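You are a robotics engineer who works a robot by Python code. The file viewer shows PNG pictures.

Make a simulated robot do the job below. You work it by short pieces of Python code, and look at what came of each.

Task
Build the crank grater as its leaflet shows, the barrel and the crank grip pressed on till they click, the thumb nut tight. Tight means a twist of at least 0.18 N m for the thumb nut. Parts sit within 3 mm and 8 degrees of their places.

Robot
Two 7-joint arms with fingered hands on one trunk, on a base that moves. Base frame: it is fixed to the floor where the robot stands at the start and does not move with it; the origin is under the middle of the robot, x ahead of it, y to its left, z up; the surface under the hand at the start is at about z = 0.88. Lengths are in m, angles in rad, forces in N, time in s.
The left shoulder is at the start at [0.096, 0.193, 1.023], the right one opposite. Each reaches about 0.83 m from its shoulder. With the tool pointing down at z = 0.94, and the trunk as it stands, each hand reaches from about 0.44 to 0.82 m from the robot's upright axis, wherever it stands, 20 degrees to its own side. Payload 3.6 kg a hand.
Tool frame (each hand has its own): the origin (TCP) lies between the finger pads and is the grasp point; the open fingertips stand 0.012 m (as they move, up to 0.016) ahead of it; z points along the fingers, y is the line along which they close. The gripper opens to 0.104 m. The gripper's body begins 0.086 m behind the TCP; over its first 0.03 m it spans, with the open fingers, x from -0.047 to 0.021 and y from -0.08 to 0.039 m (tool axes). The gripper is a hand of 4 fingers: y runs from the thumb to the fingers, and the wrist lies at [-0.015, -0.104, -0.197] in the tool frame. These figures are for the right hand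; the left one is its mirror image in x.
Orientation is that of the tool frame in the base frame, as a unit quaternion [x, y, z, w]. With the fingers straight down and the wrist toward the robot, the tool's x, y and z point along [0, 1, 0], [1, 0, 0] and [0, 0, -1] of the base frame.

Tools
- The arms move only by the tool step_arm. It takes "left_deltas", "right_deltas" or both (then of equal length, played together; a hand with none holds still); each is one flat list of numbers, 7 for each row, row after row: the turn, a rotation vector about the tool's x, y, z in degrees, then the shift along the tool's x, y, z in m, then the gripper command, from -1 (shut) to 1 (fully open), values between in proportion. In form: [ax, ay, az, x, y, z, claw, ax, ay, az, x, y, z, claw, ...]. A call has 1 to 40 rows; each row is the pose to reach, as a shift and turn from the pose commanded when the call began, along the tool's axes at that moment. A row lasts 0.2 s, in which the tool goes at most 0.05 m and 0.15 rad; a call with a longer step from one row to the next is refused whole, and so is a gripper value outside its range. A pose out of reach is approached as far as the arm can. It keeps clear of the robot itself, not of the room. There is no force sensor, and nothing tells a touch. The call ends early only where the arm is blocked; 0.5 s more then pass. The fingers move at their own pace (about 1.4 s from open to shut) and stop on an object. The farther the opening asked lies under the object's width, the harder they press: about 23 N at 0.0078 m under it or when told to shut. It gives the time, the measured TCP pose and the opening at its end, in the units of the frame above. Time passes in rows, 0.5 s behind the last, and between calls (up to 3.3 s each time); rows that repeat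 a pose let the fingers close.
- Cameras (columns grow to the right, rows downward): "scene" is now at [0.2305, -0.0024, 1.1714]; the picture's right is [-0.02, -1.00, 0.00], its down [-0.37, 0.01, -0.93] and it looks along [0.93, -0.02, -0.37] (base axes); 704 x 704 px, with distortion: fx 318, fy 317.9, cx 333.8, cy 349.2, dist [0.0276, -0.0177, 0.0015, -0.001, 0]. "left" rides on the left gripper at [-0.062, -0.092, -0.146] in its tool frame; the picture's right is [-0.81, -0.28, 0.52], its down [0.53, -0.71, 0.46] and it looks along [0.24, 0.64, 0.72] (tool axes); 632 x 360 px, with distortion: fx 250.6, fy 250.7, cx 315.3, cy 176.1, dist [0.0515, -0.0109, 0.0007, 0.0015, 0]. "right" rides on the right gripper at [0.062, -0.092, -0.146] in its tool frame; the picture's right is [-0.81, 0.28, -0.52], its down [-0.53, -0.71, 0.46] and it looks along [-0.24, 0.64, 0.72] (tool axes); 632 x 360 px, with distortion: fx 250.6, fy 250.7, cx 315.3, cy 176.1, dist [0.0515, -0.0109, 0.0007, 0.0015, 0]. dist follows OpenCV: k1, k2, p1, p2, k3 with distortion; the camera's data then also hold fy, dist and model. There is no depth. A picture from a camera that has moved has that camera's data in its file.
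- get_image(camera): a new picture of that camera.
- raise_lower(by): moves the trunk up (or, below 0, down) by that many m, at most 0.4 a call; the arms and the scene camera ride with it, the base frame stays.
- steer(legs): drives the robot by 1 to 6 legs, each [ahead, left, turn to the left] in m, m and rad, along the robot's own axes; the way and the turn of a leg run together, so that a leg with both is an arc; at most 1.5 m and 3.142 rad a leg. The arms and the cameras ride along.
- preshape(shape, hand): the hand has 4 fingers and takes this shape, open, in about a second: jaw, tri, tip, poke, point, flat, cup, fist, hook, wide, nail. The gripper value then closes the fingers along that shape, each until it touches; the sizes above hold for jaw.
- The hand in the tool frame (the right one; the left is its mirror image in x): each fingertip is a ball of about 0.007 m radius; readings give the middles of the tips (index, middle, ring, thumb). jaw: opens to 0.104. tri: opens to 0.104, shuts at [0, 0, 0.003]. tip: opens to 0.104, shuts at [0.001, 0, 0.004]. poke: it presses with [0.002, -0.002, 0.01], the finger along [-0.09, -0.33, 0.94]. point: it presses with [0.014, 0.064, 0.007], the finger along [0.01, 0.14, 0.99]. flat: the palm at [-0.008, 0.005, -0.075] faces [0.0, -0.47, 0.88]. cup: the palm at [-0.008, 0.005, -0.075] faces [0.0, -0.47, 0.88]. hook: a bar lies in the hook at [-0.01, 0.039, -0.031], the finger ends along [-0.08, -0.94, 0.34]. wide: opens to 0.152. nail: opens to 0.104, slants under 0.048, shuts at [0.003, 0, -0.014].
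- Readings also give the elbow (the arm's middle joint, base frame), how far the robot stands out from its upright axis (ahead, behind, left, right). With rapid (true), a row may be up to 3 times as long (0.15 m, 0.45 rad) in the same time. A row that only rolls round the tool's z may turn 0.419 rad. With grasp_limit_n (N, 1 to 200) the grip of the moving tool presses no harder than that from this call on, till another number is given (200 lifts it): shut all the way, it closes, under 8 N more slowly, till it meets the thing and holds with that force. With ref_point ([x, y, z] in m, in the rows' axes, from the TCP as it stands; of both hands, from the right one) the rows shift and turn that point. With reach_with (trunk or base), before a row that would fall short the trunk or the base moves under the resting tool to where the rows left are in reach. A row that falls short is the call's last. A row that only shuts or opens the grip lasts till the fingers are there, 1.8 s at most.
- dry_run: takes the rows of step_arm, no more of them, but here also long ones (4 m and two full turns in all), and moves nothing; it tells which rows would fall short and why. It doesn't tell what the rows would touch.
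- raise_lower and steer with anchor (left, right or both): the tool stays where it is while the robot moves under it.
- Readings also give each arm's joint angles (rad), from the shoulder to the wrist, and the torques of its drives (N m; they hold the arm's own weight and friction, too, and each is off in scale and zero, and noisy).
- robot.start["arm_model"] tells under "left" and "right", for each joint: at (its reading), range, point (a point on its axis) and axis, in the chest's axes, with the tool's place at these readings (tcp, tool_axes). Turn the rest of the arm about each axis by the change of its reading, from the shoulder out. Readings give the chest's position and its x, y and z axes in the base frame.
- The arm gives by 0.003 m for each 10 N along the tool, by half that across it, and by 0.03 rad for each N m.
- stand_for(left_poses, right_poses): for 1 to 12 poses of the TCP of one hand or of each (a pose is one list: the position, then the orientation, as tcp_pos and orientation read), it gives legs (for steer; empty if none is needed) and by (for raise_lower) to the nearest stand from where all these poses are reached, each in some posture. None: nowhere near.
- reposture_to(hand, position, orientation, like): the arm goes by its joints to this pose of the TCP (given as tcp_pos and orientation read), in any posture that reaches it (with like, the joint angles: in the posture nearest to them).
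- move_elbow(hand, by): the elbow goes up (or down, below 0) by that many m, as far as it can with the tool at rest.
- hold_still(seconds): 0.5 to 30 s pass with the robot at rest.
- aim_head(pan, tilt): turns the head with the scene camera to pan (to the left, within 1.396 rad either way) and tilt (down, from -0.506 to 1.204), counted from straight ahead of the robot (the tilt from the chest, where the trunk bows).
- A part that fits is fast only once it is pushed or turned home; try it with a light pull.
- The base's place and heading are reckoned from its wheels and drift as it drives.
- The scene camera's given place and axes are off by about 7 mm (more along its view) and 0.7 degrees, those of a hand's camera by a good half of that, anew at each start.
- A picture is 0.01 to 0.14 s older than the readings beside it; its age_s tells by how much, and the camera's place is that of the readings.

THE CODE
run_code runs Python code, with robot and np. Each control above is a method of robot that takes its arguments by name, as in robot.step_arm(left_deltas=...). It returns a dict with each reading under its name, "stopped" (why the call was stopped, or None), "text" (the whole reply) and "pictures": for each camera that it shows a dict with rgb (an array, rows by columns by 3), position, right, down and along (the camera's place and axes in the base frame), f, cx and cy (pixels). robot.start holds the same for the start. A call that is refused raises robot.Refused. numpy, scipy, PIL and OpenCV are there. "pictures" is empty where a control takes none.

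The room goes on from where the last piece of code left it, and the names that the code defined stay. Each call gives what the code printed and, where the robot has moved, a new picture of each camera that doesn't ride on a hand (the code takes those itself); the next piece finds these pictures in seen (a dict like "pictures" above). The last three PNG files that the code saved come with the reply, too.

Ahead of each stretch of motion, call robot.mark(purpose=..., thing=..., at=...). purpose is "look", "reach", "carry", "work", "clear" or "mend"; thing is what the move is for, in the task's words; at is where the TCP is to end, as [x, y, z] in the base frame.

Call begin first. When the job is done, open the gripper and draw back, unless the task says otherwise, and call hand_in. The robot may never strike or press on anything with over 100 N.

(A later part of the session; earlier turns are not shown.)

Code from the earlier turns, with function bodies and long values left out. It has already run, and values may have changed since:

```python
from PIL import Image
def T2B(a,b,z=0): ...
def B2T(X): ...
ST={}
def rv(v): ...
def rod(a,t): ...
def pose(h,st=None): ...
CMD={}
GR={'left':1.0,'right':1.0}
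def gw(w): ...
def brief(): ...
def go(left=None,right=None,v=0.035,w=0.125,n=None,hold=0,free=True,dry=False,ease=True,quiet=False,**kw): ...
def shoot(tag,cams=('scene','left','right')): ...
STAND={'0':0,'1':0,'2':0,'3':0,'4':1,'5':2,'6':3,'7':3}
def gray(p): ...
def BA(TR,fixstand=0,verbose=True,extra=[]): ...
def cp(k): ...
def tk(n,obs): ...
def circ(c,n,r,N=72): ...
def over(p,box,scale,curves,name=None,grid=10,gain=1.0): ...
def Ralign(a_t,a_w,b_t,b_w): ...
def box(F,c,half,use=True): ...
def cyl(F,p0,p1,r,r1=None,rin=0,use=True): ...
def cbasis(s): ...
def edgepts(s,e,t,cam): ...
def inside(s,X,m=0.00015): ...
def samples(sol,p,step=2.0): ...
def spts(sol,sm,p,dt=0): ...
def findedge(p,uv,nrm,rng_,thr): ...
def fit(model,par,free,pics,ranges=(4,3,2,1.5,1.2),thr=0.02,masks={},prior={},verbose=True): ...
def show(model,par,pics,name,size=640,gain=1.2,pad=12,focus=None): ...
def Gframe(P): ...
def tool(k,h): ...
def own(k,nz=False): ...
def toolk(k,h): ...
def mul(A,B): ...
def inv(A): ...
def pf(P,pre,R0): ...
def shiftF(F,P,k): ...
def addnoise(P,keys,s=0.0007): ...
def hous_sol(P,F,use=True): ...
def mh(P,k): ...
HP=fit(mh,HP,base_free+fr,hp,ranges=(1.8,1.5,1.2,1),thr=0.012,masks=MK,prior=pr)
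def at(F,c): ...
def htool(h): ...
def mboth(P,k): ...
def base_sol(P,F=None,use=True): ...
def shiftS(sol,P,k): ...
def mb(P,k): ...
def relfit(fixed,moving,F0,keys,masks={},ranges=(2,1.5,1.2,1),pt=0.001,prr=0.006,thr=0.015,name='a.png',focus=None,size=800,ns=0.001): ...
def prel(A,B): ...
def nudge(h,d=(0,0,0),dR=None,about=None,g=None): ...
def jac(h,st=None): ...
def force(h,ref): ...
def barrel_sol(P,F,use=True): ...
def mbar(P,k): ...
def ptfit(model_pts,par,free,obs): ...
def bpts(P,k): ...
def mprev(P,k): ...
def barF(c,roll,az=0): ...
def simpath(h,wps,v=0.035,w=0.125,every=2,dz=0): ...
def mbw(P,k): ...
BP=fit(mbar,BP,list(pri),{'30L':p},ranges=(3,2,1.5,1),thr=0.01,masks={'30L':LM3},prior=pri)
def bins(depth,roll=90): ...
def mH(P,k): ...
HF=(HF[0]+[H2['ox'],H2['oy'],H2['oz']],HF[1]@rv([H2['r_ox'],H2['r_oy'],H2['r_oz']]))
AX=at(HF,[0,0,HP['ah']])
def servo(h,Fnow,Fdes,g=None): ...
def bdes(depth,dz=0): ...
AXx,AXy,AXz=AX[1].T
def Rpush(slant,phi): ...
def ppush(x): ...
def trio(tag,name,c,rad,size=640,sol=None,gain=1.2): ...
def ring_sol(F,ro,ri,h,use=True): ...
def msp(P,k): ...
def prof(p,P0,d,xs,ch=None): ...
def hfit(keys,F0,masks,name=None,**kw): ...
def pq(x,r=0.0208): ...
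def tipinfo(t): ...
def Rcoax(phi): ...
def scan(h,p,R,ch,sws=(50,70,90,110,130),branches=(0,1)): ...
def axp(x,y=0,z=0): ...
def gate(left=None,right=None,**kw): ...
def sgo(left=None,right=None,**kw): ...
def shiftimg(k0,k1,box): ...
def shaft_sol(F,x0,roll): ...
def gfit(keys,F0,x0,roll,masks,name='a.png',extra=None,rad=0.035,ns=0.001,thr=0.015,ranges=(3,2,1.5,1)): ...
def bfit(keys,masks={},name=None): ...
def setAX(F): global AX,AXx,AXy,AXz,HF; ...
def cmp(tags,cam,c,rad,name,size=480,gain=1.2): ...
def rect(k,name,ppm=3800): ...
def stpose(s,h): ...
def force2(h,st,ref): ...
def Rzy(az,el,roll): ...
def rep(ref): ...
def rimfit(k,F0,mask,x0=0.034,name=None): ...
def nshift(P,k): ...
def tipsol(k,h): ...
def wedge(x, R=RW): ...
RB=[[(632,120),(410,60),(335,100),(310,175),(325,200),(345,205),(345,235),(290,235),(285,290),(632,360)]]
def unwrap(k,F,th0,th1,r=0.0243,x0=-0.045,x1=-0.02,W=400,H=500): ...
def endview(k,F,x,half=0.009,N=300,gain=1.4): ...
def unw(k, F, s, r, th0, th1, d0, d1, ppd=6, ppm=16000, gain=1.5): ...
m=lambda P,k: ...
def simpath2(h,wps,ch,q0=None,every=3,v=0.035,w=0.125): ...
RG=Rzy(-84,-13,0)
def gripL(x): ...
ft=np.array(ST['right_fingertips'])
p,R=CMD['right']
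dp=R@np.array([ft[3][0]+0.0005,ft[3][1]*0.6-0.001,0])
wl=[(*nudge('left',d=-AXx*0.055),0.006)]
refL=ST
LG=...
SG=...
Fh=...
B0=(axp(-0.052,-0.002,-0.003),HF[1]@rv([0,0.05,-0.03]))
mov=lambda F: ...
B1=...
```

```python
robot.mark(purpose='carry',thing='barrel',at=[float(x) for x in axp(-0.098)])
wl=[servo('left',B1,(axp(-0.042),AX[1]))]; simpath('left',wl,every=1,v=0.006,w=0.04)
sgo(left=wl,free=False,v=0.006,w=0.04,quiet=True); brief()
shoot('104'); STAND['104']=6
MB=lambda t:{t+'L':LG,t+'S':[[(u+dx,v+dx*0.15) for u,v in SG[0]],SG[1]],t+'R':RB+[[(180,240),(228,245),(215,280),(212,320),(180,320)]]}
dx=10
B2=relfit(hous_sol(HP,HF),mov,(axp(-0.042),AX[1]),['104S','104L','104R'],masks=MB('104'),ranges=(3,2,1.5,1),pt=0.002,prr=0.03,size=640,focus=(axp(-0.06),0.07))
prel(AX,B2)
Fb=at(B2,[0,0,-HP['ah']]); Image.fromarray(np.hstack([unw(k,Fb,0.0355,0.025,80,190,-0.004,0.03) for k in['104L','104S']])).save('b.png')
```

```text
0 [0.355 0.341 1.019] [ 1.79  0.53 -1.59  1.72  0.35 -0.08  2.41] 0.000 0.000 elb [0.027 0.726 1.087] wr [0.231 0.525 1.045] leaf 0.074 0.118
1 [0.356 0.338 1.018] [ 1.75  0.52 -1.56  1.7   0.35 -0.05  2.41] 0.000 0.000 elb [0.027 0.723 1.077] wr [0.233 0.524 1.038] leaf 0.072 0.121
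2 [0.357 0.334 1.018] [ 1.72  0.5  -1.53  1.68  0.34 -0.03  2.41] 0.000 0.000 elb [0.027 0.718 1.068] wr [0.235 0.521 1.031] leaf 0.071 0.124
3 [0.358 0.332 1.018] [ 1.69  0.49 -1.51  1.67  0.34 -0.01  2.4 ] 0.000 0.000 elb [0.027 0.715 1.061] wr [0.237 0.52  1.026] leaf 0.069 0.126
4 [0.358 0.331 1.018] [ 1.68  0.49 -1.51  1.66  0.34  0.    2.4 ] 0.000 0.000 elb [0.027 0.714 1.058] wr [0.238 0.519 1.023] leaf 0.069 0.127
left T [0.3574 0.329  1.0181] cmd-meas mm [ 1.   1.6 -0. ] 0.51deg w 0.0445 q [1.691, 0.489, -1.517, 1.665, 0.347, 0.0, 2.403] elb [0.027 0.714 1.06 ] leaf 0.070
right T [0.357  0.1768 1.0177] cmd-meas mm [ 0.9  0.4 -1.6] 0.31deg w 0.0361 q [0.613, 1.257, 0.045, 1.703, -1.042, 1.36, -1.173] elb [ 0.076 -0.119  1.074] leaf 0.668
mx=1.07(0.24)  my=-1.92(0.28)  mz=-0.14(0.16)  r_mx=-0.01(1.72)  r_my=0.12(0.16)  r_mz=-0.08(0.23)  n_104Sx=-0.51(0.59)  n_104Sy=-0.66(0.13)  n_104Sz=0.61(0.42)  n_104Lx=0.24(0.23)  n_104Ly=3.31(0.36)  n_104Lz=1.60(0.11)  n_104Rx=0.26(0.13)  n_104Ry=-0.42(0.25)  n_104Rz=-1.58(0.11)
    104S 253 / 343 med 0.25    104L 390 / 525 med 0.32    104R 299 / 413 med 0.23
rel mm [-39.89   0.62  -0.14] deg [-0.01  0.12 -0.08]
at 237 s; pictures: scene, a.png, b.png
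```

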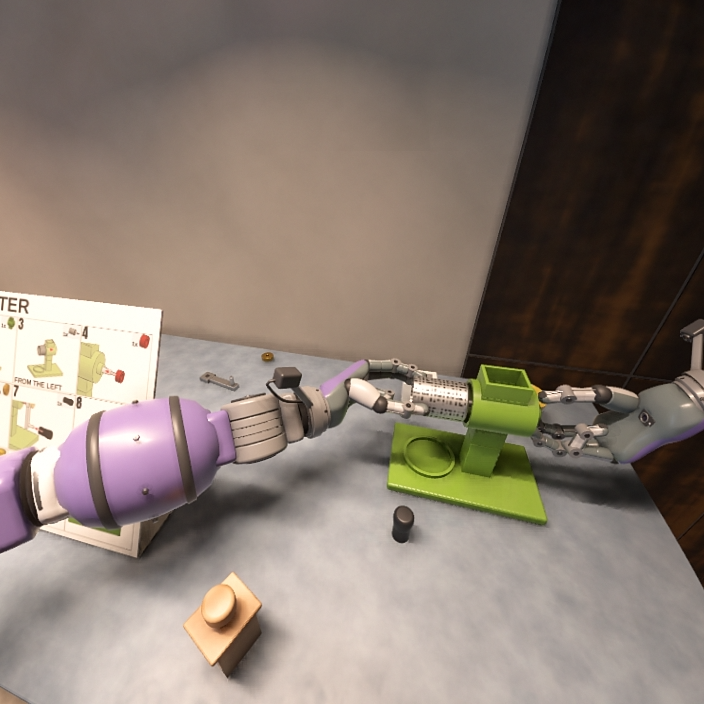

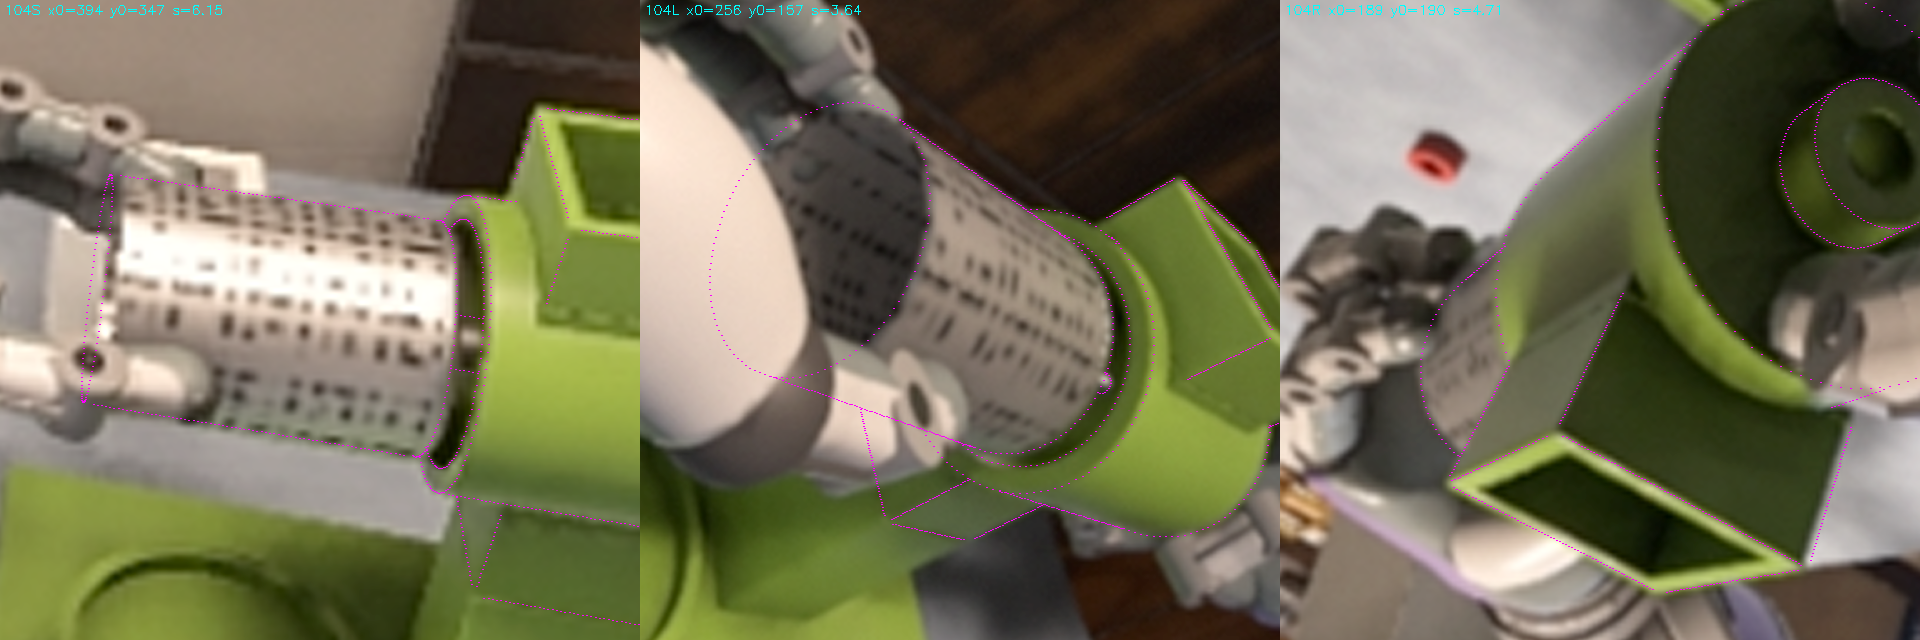

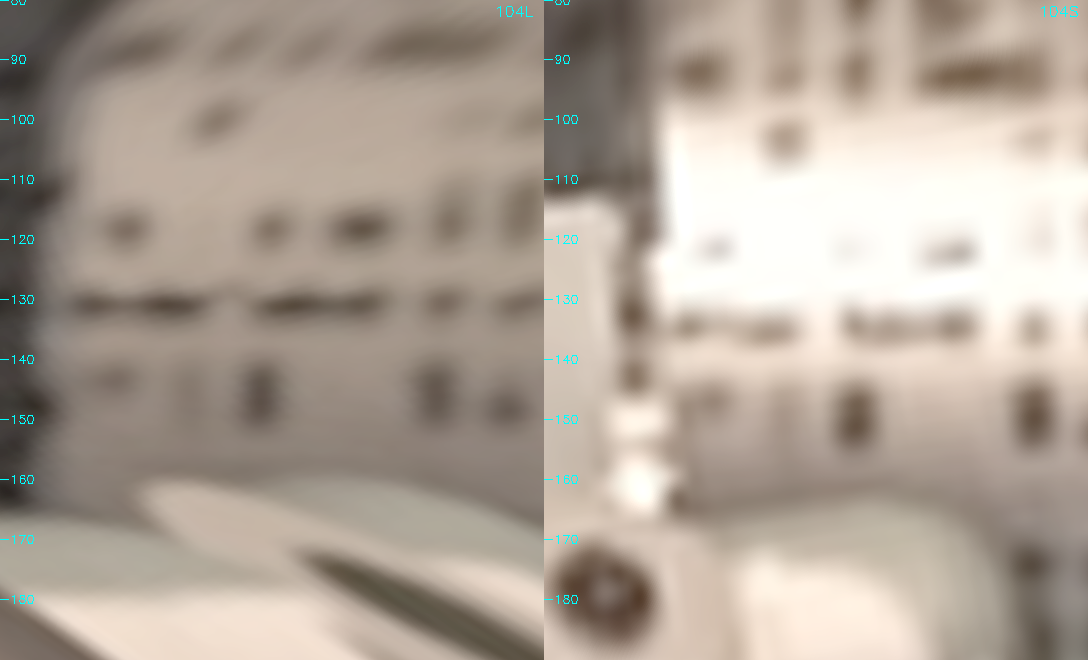

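```python
robot.mark(purpose='work',thing='barrel (into the housing)',at=[float(x) for x in axp(-0.05)])
refL=ST; n=105; tags=[]
for i,d in enumerate((0.011,0.014,0.013,0.0105)):
    w_=nudge('left',d=AXx*d-(AXy*0.0006 if i==0 else 0))
    if i==1: w_=nudge('left',d=AXx*d,dR=rod(AXx,np.radians(3)),about=axp(0))
    sgo(left=[w_],free=False,v=0.0018,quiet=True,ease=False); t=str(n); n+=1; shoot(t); STAND[t]=6; tags.append(t)
    fl=force2('left',ST,refL); print(t,B2T(pose('left')[0]),fl,np.round((B2T(CMD['left'][0])-B2T(pose('left')[0]))*1e3,1),ST['left_fingertips'][3])
    if abs(fl[1])>7: break
cmp(tags,'S',axp(-0.04),0.075,'a.png',480); cmp(tags,'R',axp(0.05),0.025,'b.png',480,gain=1.8)
print(shiftimg('103S',tags[-1]+'S',(100,300,170,360)),shiftimg('103S','104S',(100,300,170,360)))
```

```text
105 [0.3582 0.3228 1.0199] [ 1.6 -7.6 -4.2] [-0.1 -3.2 -1.9] [-0.0018, -0.0329, 0.0028]
(array([ 1.95, -2.02], dtype=float32), 0.99) (array([ 1.01, -1.8 ], dtype=float32), 0.991)
at 239 s; pictures: scene, a.png, b.png
```

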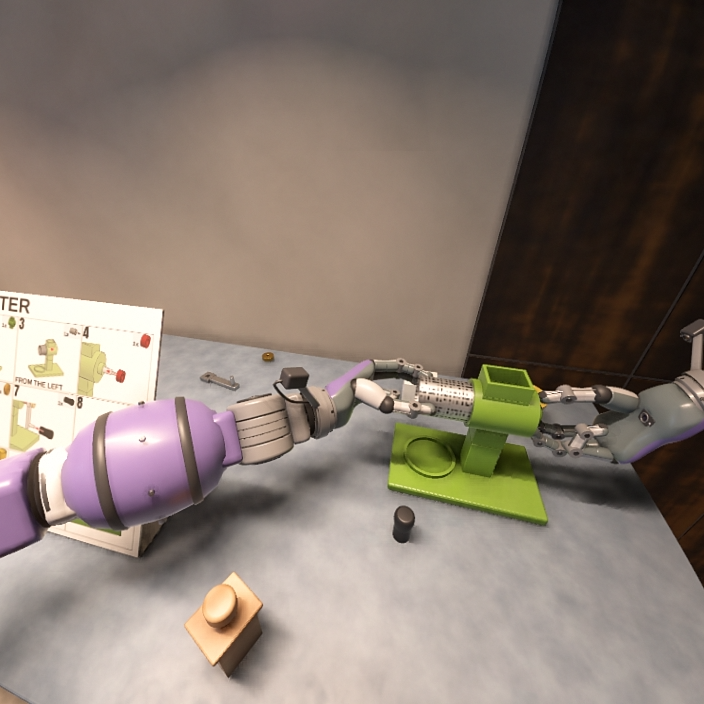

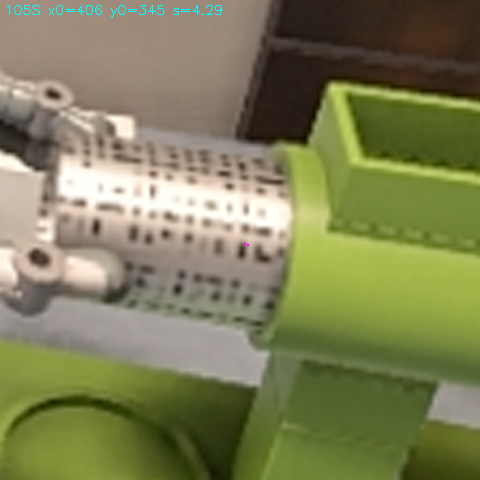

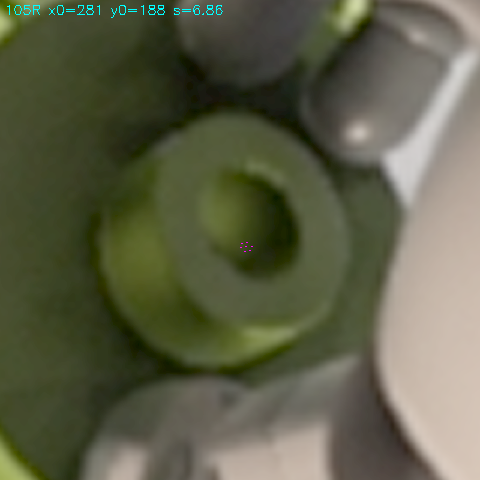

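```python
dx=16
Fh,Ph=gfit(['105S','105L','105R'],HF,-0.035,0,{'105L':[[(0,140),(180,100),(262,120),(330,150),(385,230),(380,290),(300,300),(0,360)]],'105R':RB+[[(180,240),(232,245),(235,270),(222,295),(180,300)]],'105S':[[(380,350),(474,378),(474,422),(380,425)],SG[1]]},name=None)
prel(HF,Fh)
B3=relfit(hous_sol(HP,Fh),mov,(axp(-0.035,0,-0.001),AX[1]@rv([0,0.04,0])),['105S','105L','105R'],masks=MB('105'),ranges=(3,2,1.5,1),pt=0.002,prr=0.04,size=640,focus=(axp(-0.06),0.07))
prel(at(Fh,[0,0,HP['ah']]),B3); trio('105','b.png',axp(-0.036),0.036)
```

```text
ox=0.35(0.62)  oy=0.20(0.60)  oz=0.28(0.52)  r_ox=-0.55(0.09)  r_oy=0.32(0.10)  r_oz=-0.69(0.10)  x0=-35.00(2.00)  r_roll=0.00(17.19)  n_105Sx=-0.50(0.75)  n_105Sy=-0.98(0.59)  n_105Sz=0.18(0.63)  n_105Lx=-0.16(0.64)  n_105Ly=2.10(0.66)  n_105Lz=1.72(0.52)  n_105Rx=0.75(0.62)  n_105Ry=-1.07(0.61)  n_105Rz=-1.63(0.53)
    105S 152 / 261 med 0.19    105L 195 / 449 med 0.42    105R 270 / 391 med 0.26
rel mm [-0.12  0.39  0.28] deg [-0.55  0.32 -0.69]
mx=0.39(0.29)  my=-0.31(0.37)  mz=-0.11(0.22)  r_mx=-0.01(2.29)  r_my=1.39(0.19)  r_mz=0.27(0.21)  n_105Sx=-0.39(0.60)  n_105Sy=-1.00(0.13)  n_105Sz=0.14(0.42)  n_105Lx=-0.43(0.24)  n_105Ly=2.40(0.36)  n_105Lz=1.14(0.14)  n_105Rx=0.76(0.13)  n_105Ry=-1.09(0.24)  n_105Rz=-1.61(0.12)
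    105S 236 / 319 med 0.26    105L 373 / 509 med 0.44    105R 298 / 415 med 0.27
rel mm [-34.79  -1.03  -1.59] deg [0.52 3.36 0.97]
at 239 s; pictures: a.png, b.png
```

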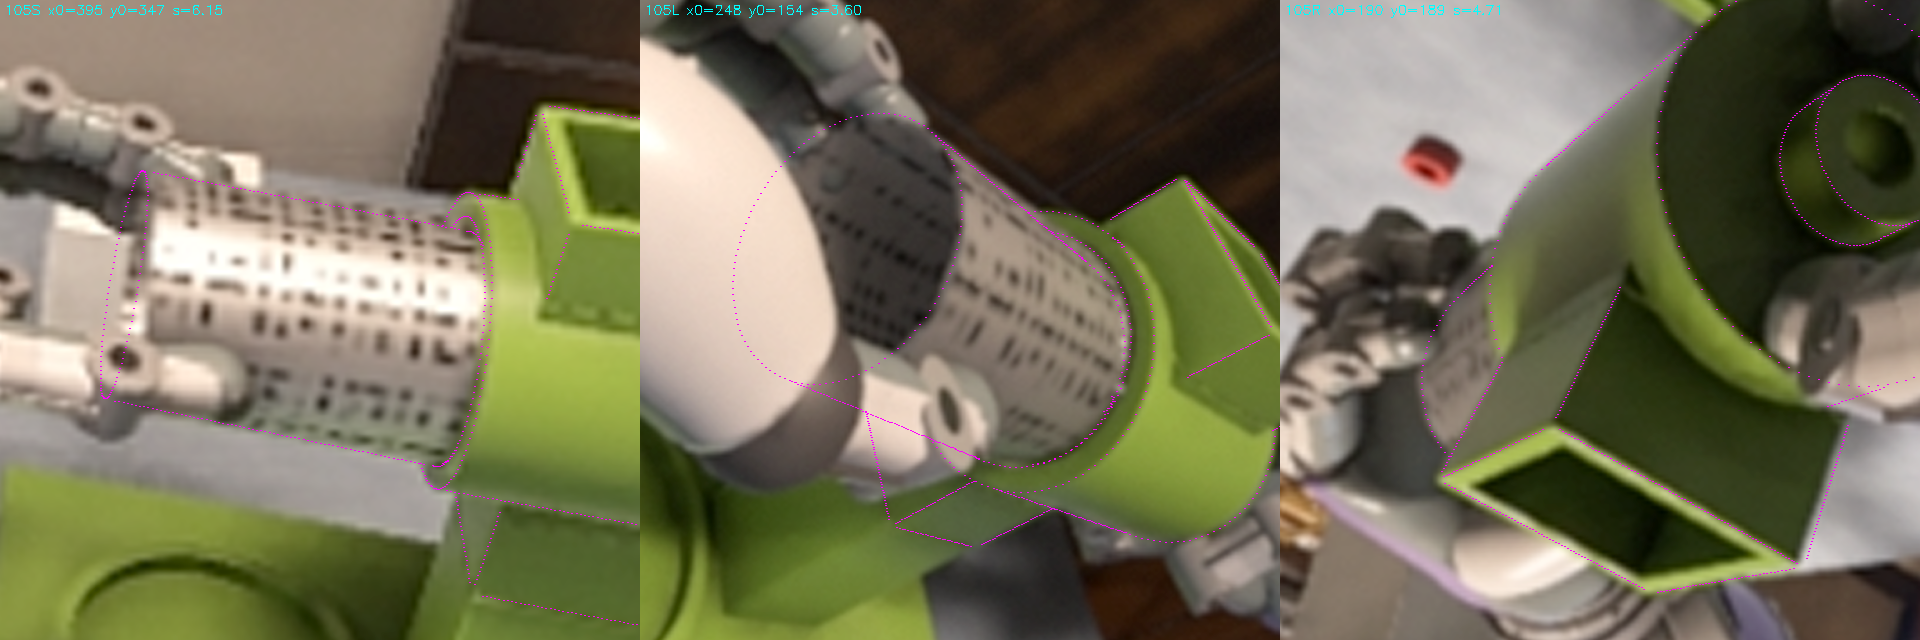

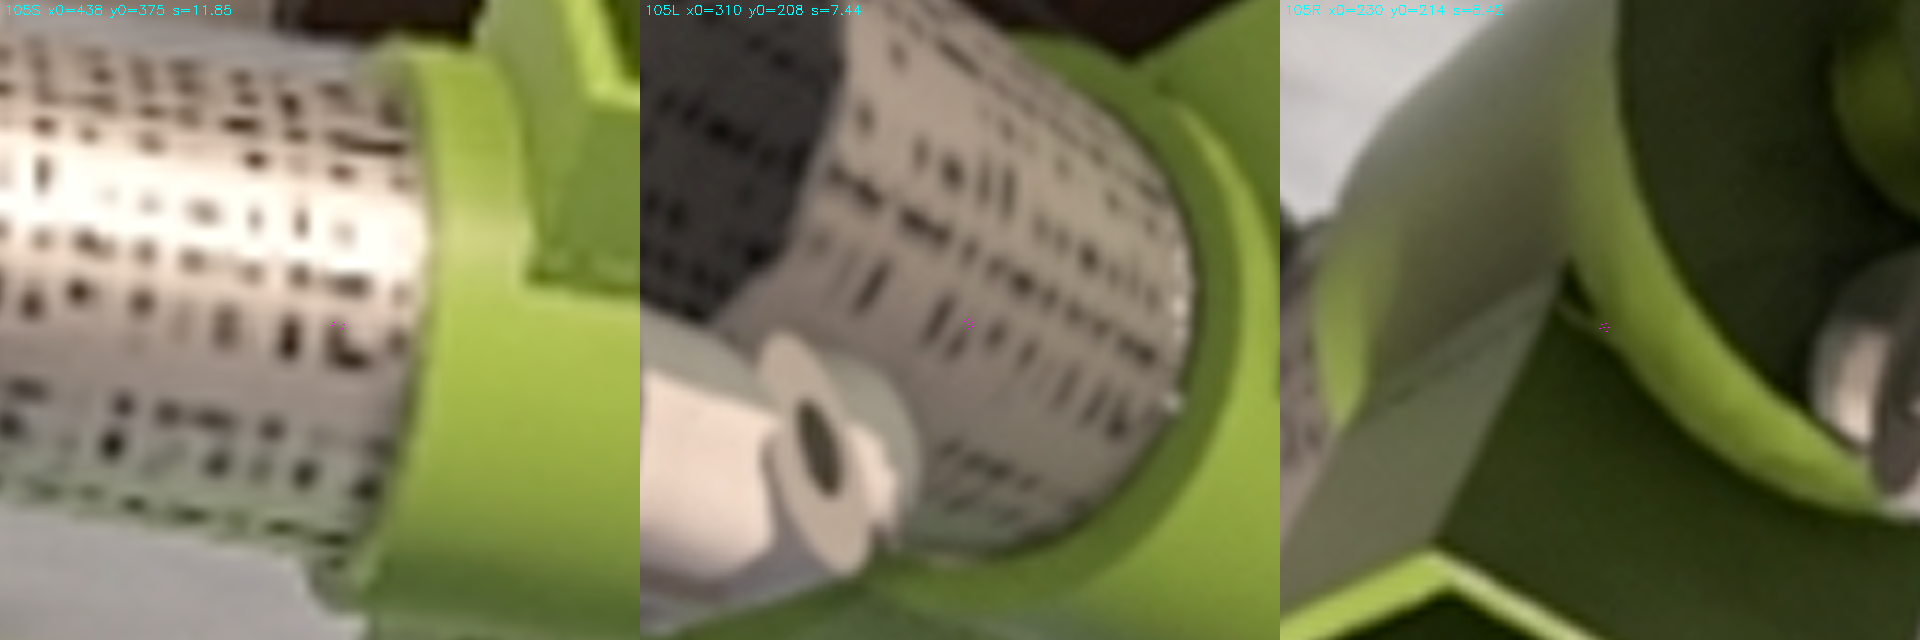

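```python
setAX(Fh)
robot.mark(purpose='mend',thing='barrel (caught on the mouth)',at=[float(x) for x in axp(-0.094)])
pm,Rm=pose('left'); dlt=CMD['left'][0]-pm-(np.array(T2B(0.001,0.0016,0)-T2B(0,0,0)))
base_=(CMD['left'][0]-dlt,CMD['left'][1])
w_=mul(mul((axp(-0.0378,0,0.0003),AX[1]),inv(B3)),base_)
sgo(left=[(*w_,-1)],free=False,v=0.003,w=0.02,quiet=True,grasp_limit_n=21,hold=1); brief(); print(ST['left_fingertips'])
shoot('106'); STAND['106']=6; dx=13
B4=relfit(hous_sol(HP,HF),mov,(axp(-0.038),AX[1]),['106S','106L','106R'],masks=MB('106'),ranges=(3,2,1.5,1),pt=0.002,prr=0.03,size=640,focus=(axp(-0.06),0.07))
prel(AX,B4)
```

```text
AX [0.3562 0.2309 1.0177] dir [ 0.11 -0.5 ]
left T [0.3593 0.3278 1.0184] cmd-meas mm [ 1.9 -0.4 -0.1] 0.40deg w 0.0426 q [1.651, 0.468, -1.489, 1.623, 0.356, 0.058, 2.398] elb [0.028 0.707 1.05 ] leaf 0.066
right T [0.3562 0.1758 1.0179] cmd-meas mm [ 1.7  1.4 -1.8] 0.22deg w 0.0361 q [0.613, 1.257, 0.045, 1.703, -1.042, 1.36, -1.173] elb [ 0.078 -0.12   1.075] leaf 0.668
[[-0.0096, 0.0281, 0.0046], [0.0099, 0.0285, 0.0039], [0.0261, -0.0039, -0.0653], [-0.0004, -0.032, 0.0034]]
mx=1.77(0.22)  my=-0.85(0.27)  mz=-0.04(0.15)  r_mx=0.00(1.72)  r_my=-0.36(0.15)  r_mz=0.24(0.19)  n_106Sx=-0.76(0.60)  n_106Sy=-0.91(0.13)  n_106Sz=0.39(0.42)  n_106Lx=-0.50(0.23)  n_106Ly=2.39(0.37)  n_106Lz=1.35(0.10)  n_106Rx=-0.53(0.13)  n_106Ry=-0.81(0.24)  n_106Rz=-0.94(0.11)
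    106S 255 / 336 med 0.26    106L 377 / 518 med 0.31    106R 296 / 414 med 0.23
rel mm [-36.8    1.55  -0.03] deg [ 0.   -0.36  0.24]
at 240 s; pictures: scene, a.png
```

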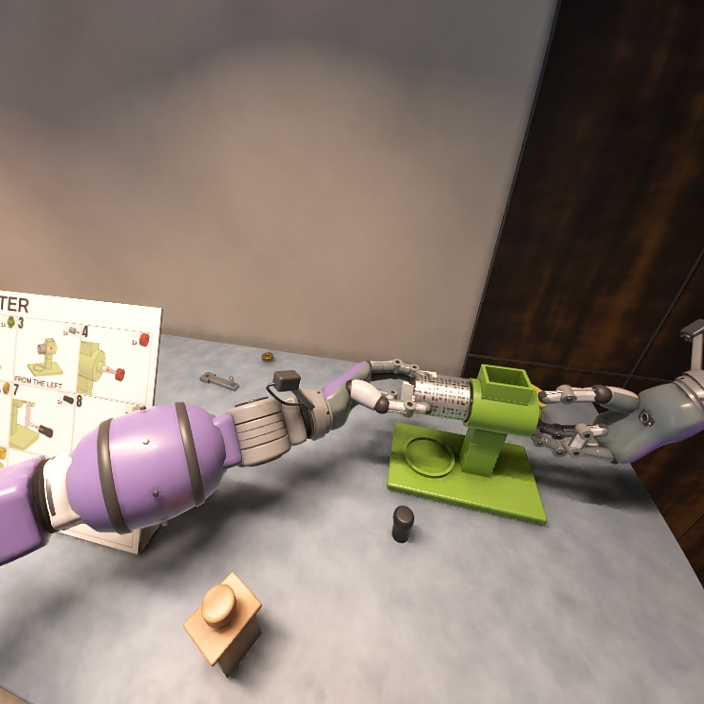

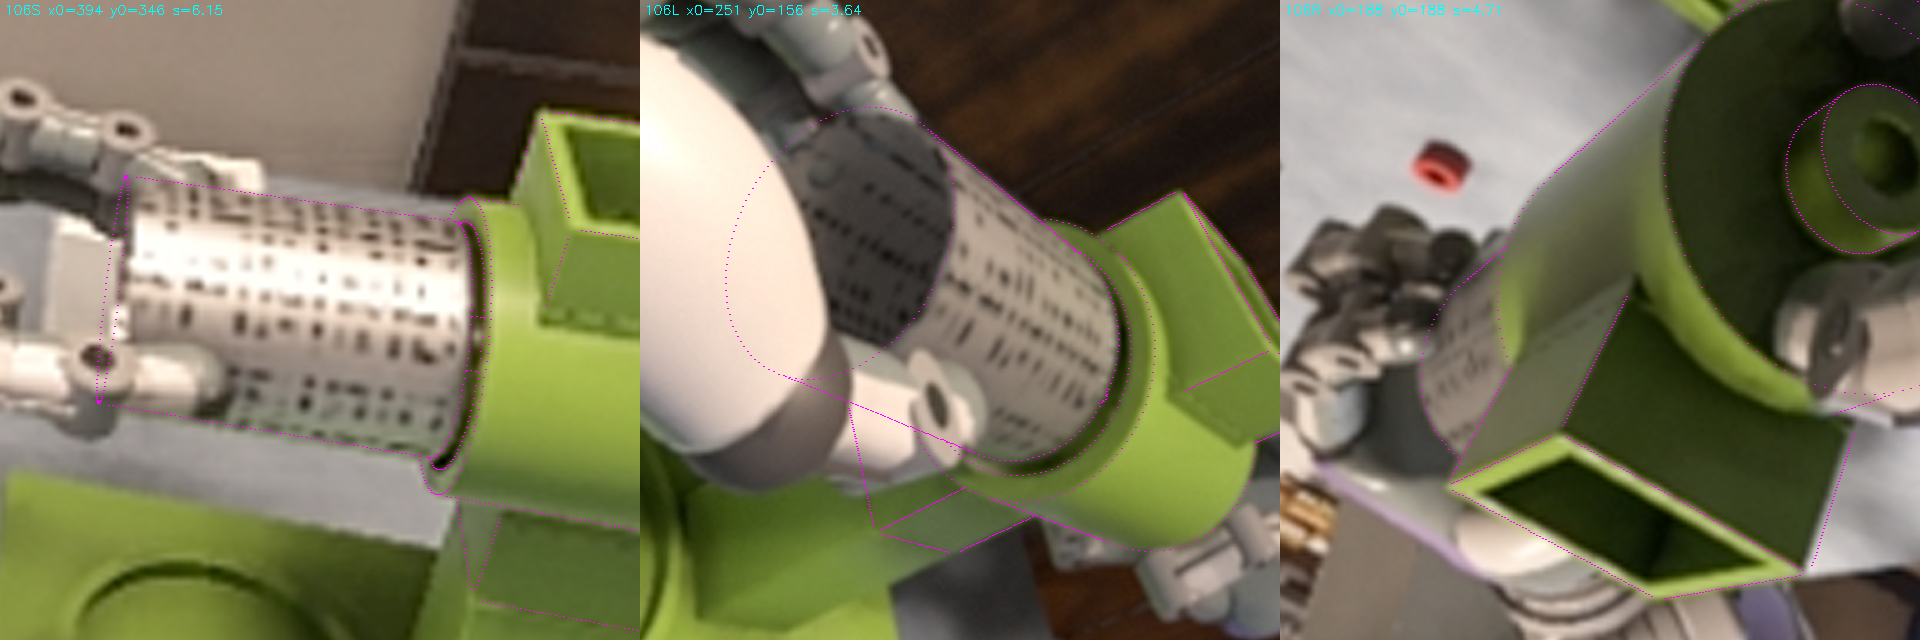

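```python
robot.mark(purpose='work',thing='barrel (into the housing)',at=[float(x) for x in axp(-0.05)])
refL=ST
sgo(left=[(*nudge('left',d=-AXy*0.0014+AXz*0.0002),0.0012),(*nudge('left',d=-AXy*0.0014+AXz*0.0002+AXx*0.009),0.0018)],free=False,quiet=True,ease=False)
shoot('107'); STAND['107']=6; print(B2T(pose('left')[0]),force2('left',ST,refL),np.round((B2T(CMD['left'][0])-B2T(pose('left')[0]))*1e3,1))
dx=20
B5=relfit(hous_sol(HP,HF),mov,(axp(-0.028),AX[1]),['107S','107L','107R'],masks=MB('107'),ranges=(3,2,1.5,1),pt=0.002,prr=0.03,size=640,focus=(axp(-0.06),0.07))
prel(AX,B5)
```

```text
[0.36   0.318  1.0201] [ 2.5 -2.9 -0.4] [-0.2  0.4 -1.7]
mx=-0.30(0.54)  my=-0.89(0.54)  mz=0.76(0.39)  r_mx=0.02(1.72)  r_my=-1.34(0.36)  r_mz=-1.75(0.53)  n_107Sx=-0.57(0.60)  n_107Sy=-1.00(0.13)  n_107Sz=0.24(0.42)  n_107Lx=-1.49(0.23)  n_107Ly=2.35(0.37)  n_107Lz=0.38(0.09)  n_107Rx=-0.47(0.13)  n_107Ry=-1.28(0.23)  n_107Rz=-0.95(0.11)
    107S 232 / 312 med 0.23    107L 333 / 485 med 0.33    107R 294 / 414 med 0.27
rel mm [-27.2   -0.48   0.76] deg [ 0.02 -1.34 -1.75]
at 242 s; pictures: scene, a.png
```

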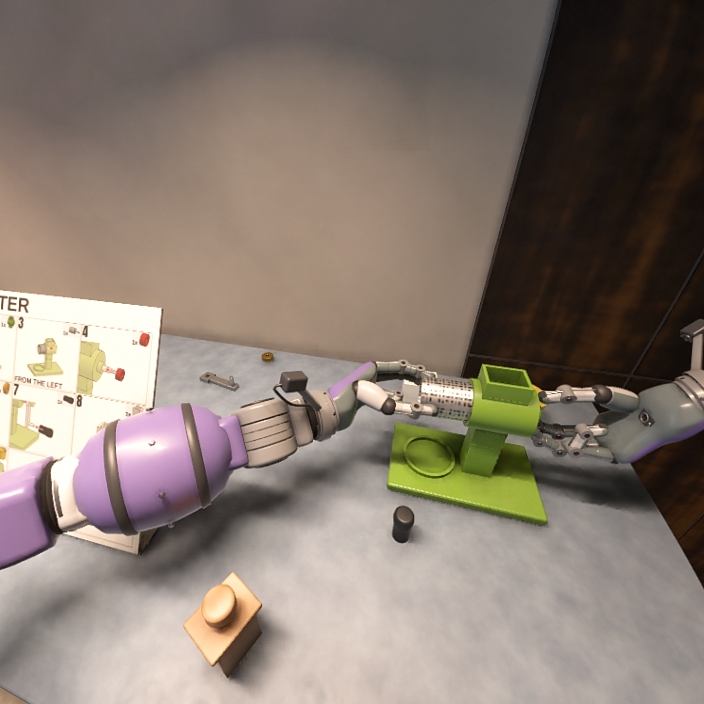

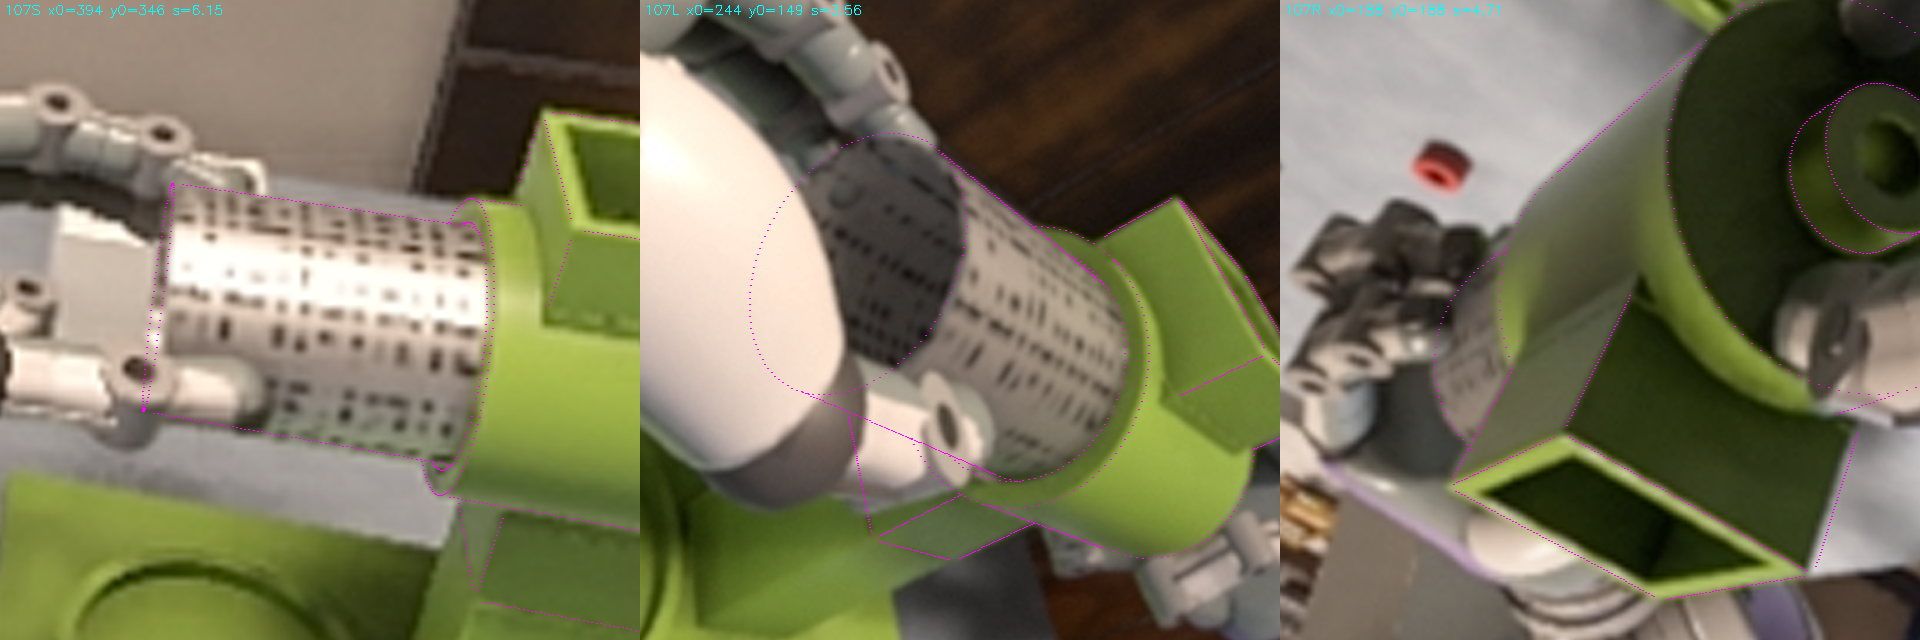

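```python
refL=ST; n=108; tags=[]
for i,d in enumerate((0.013,0.012,0.0095)):
    w_=nudge('left',d=AXx*d+((-AXy*0.0013+AXz*0.0003) if i==0 else 0))
    sgo(left=[w_],free=False,v=0.0018,quiet=True,ease=False); t=str(n); n+=1; shoot(t); STAND[t]=6; tags.append(t)
    fl=force2('left',ST,refL); print(t,B2T(pose('left')[0]),fl,np.round((B2T(CMD['left'][0])-B2T(pose('left')[0]))*1e3,1),ST['left_fingertips'][3])
    if abs(fl[1])>6: break
cmp(tags,'S',axp(-0.04),0.06,'a.png',600); cmp(tags,'R',axp(0.05),0.025,'b.png',600,gain=1.8)
```

```text
108 [0.3574 0.3064 1.0195] [ 0.7 -1.7  0. ] [ 1.2 -1.  -0.9] [-0.0013, -0.0318, 0.0036]
109 [0.359  0.2931 1.0185] [ 0.3 -2.4 -1.6] [-0.4  0.3  0. ] [0.0005, -0.032, 0.003]
110 [0.3579 0.2845 1.0196] [ 1.3 -4.  -2.8] [ 0.7 -0.6 -1.2] [0.0005, -0.032, 0.003]
at 247 s; pictures: scene, a.png, b.png
```

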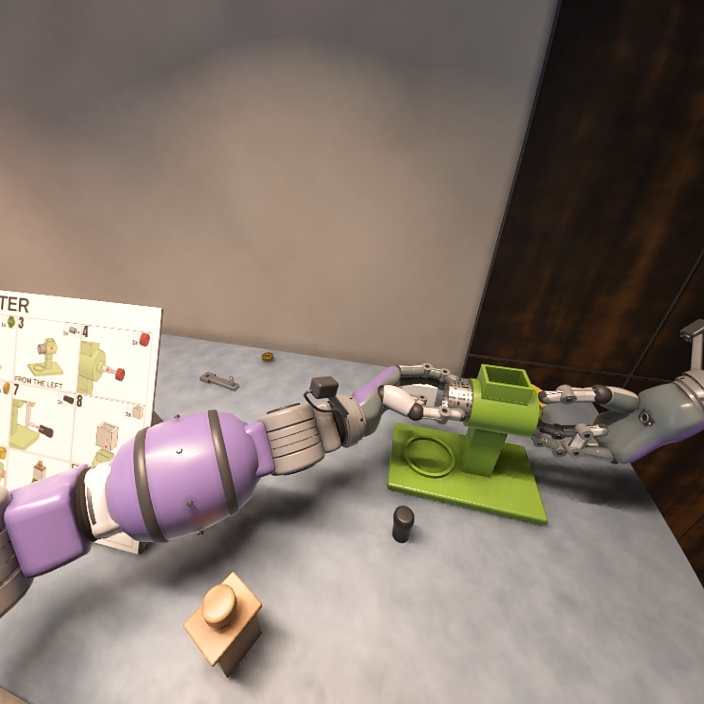

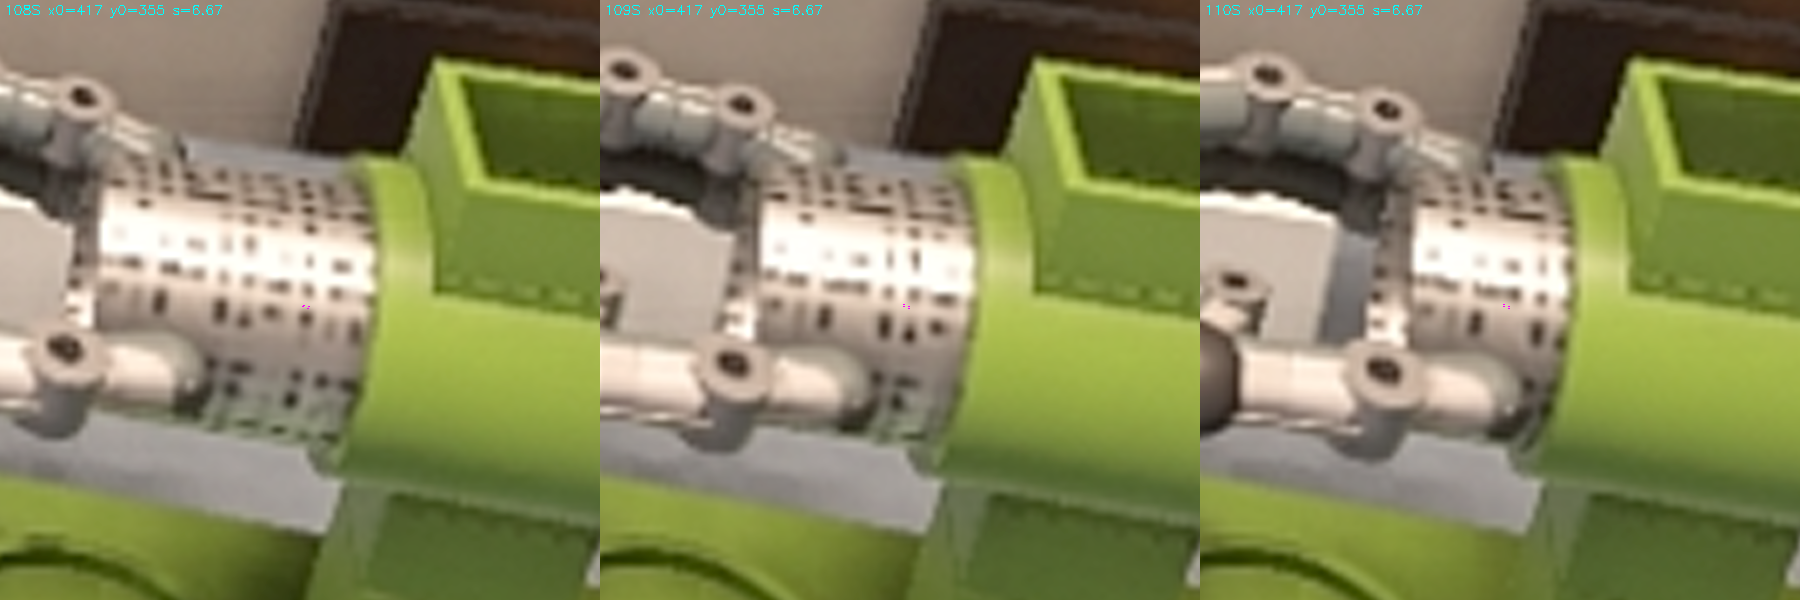

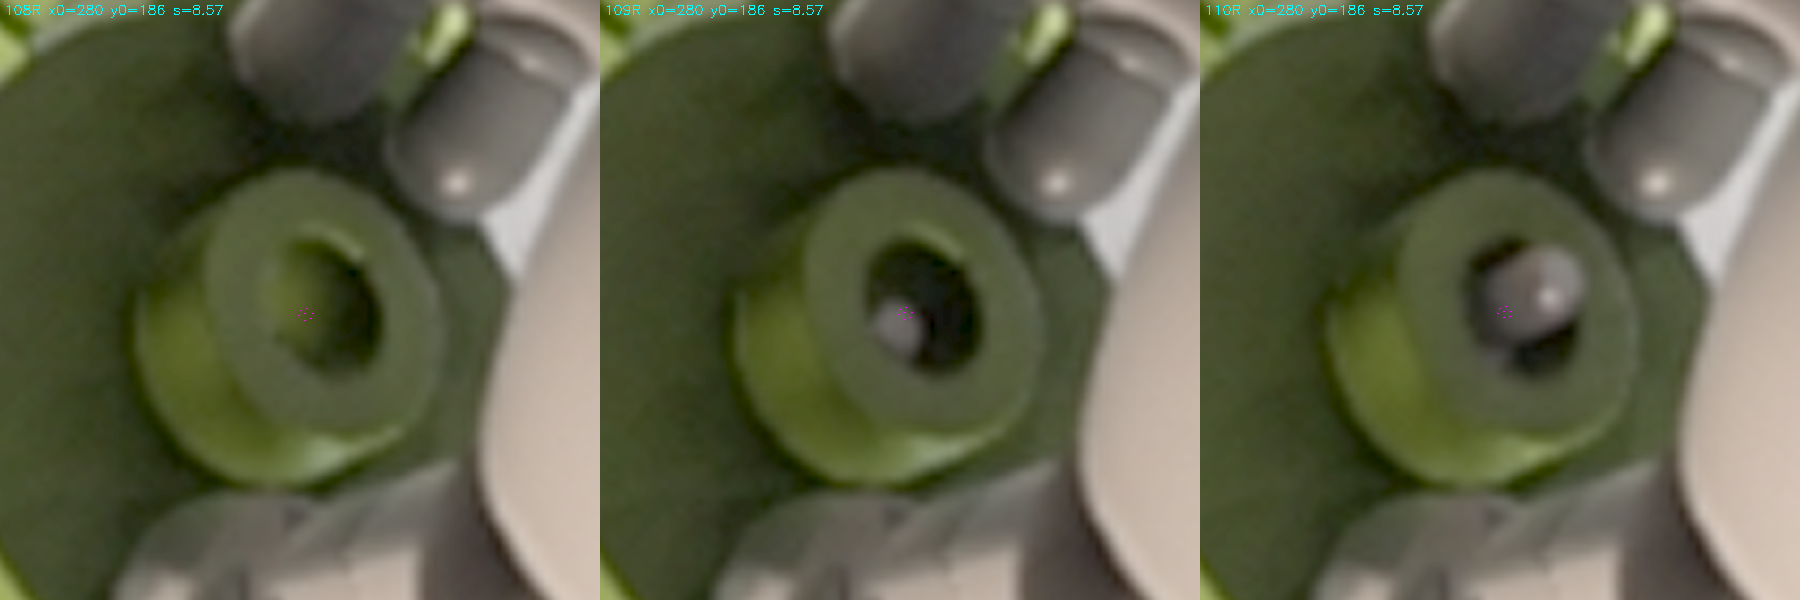

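```python
p,R=CMD['left']; GR['left']=gw(0.064)
sgo(left=[(p-AXx*0.0002,R,gw(0.064),0.0001),(axp(-0.083),RG,gw(0.062),0.009)],free=False,quiet=True,grasp_limit_n=15); print(ST['left_grip_width'])
shoot('111'); STAND['111']=6
go(left=[nudge('left',g=-1)],right=[nudge('right',d=-AXx*0.001,g=-1)],free=False,quiet=True,grasp_limit_n=15); print(ST['left_fingertips'],ST['right_fingertips']); brief()
shoot('112'); STAND['112']=6
LS4=[[(0,140),(180,100),(262,105),(338,160),(385,200),(385,270),(340,290),(280,275),(0,360)]]
F7,P7=gfit(['112S','112L','112R'],HF,0.007,0.0,{'112L':LS4,'112R':RB+[[(180,240),(232,245),(235,270),(222,295),(180,300)]],'112S':[[(380,350),(474,378),(474,422),(380,425)],SG[1]]},name=None); setAX(F7)
trio('112','b.png',axp(-0.055),0.055,sol=[cyl(AX,[-0.063,0,0],[-0.036,0,0],0.0258)])
```

```text
0.0624
[[-0.0091, 0.03, 0.0037], [0.0082, 0.0311, 0.0041], [0.025, -0.0066, -0.0556], [0.0002, -0.033, 0.0028]] [[0.0094, 0.0174, 0.0035], [-0.0074, 0.0182, 0.0043], [-0.0248, -0.0081, -0.0541], [0.0006, -0.0208, 0.0031]]
left T [0.3555 0.3136 1.02  ] cmd-meas mm [ 0.5  0.3 -1.6] 0.36deg w 0.0493 q [1.778, 0.466, -1.571, 1.73, 0.4, -0.159, 2.349] elb [0.04  0.711 1.083] leaf 0.087
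right T [0.3571 0.1774 1.0178] cmd-meas mm [ 0.9  0.8 -1.7] 0.22deg w 0.023 q [0.614, 1.257, 0.044, 1.707, -1.044, 1.358, -1.171] elb [ 0.078 -0.12   1.075] leaf 0.667
ox=-0.72(0.61)  oy=0.70(0.59)  oz=0.14(0.52)  r_ox=-0.16(0.09)  r_oy=-0.15(0.09)  r_oz=-0.56(0.10)  x0=8.31(0.55)  r_roll=1.38(16.29)  n_112Sx=-0.52(0.74)  n_112Sy=-1.33(0.59)  n_112Sz=0.36(0.63)  n_112Lx=-0.04(0.62)  n_112Ly=2.30(0.62)  n_112Lz=0.53(0.53)  n_112Rx=0.38(0.61)  n_112Ry=-0.79(0.60)  n_112Rz=-0.75(0.52)
    112S 146 / 262 med 0.25    112L 188 / 424 med 0.34    112R 287 / 408 med 0.20
AX [0.3558 0.2319 1.0179] dir [-0.45 -0.34]
at 252 s; pictures: scene, b.png
```

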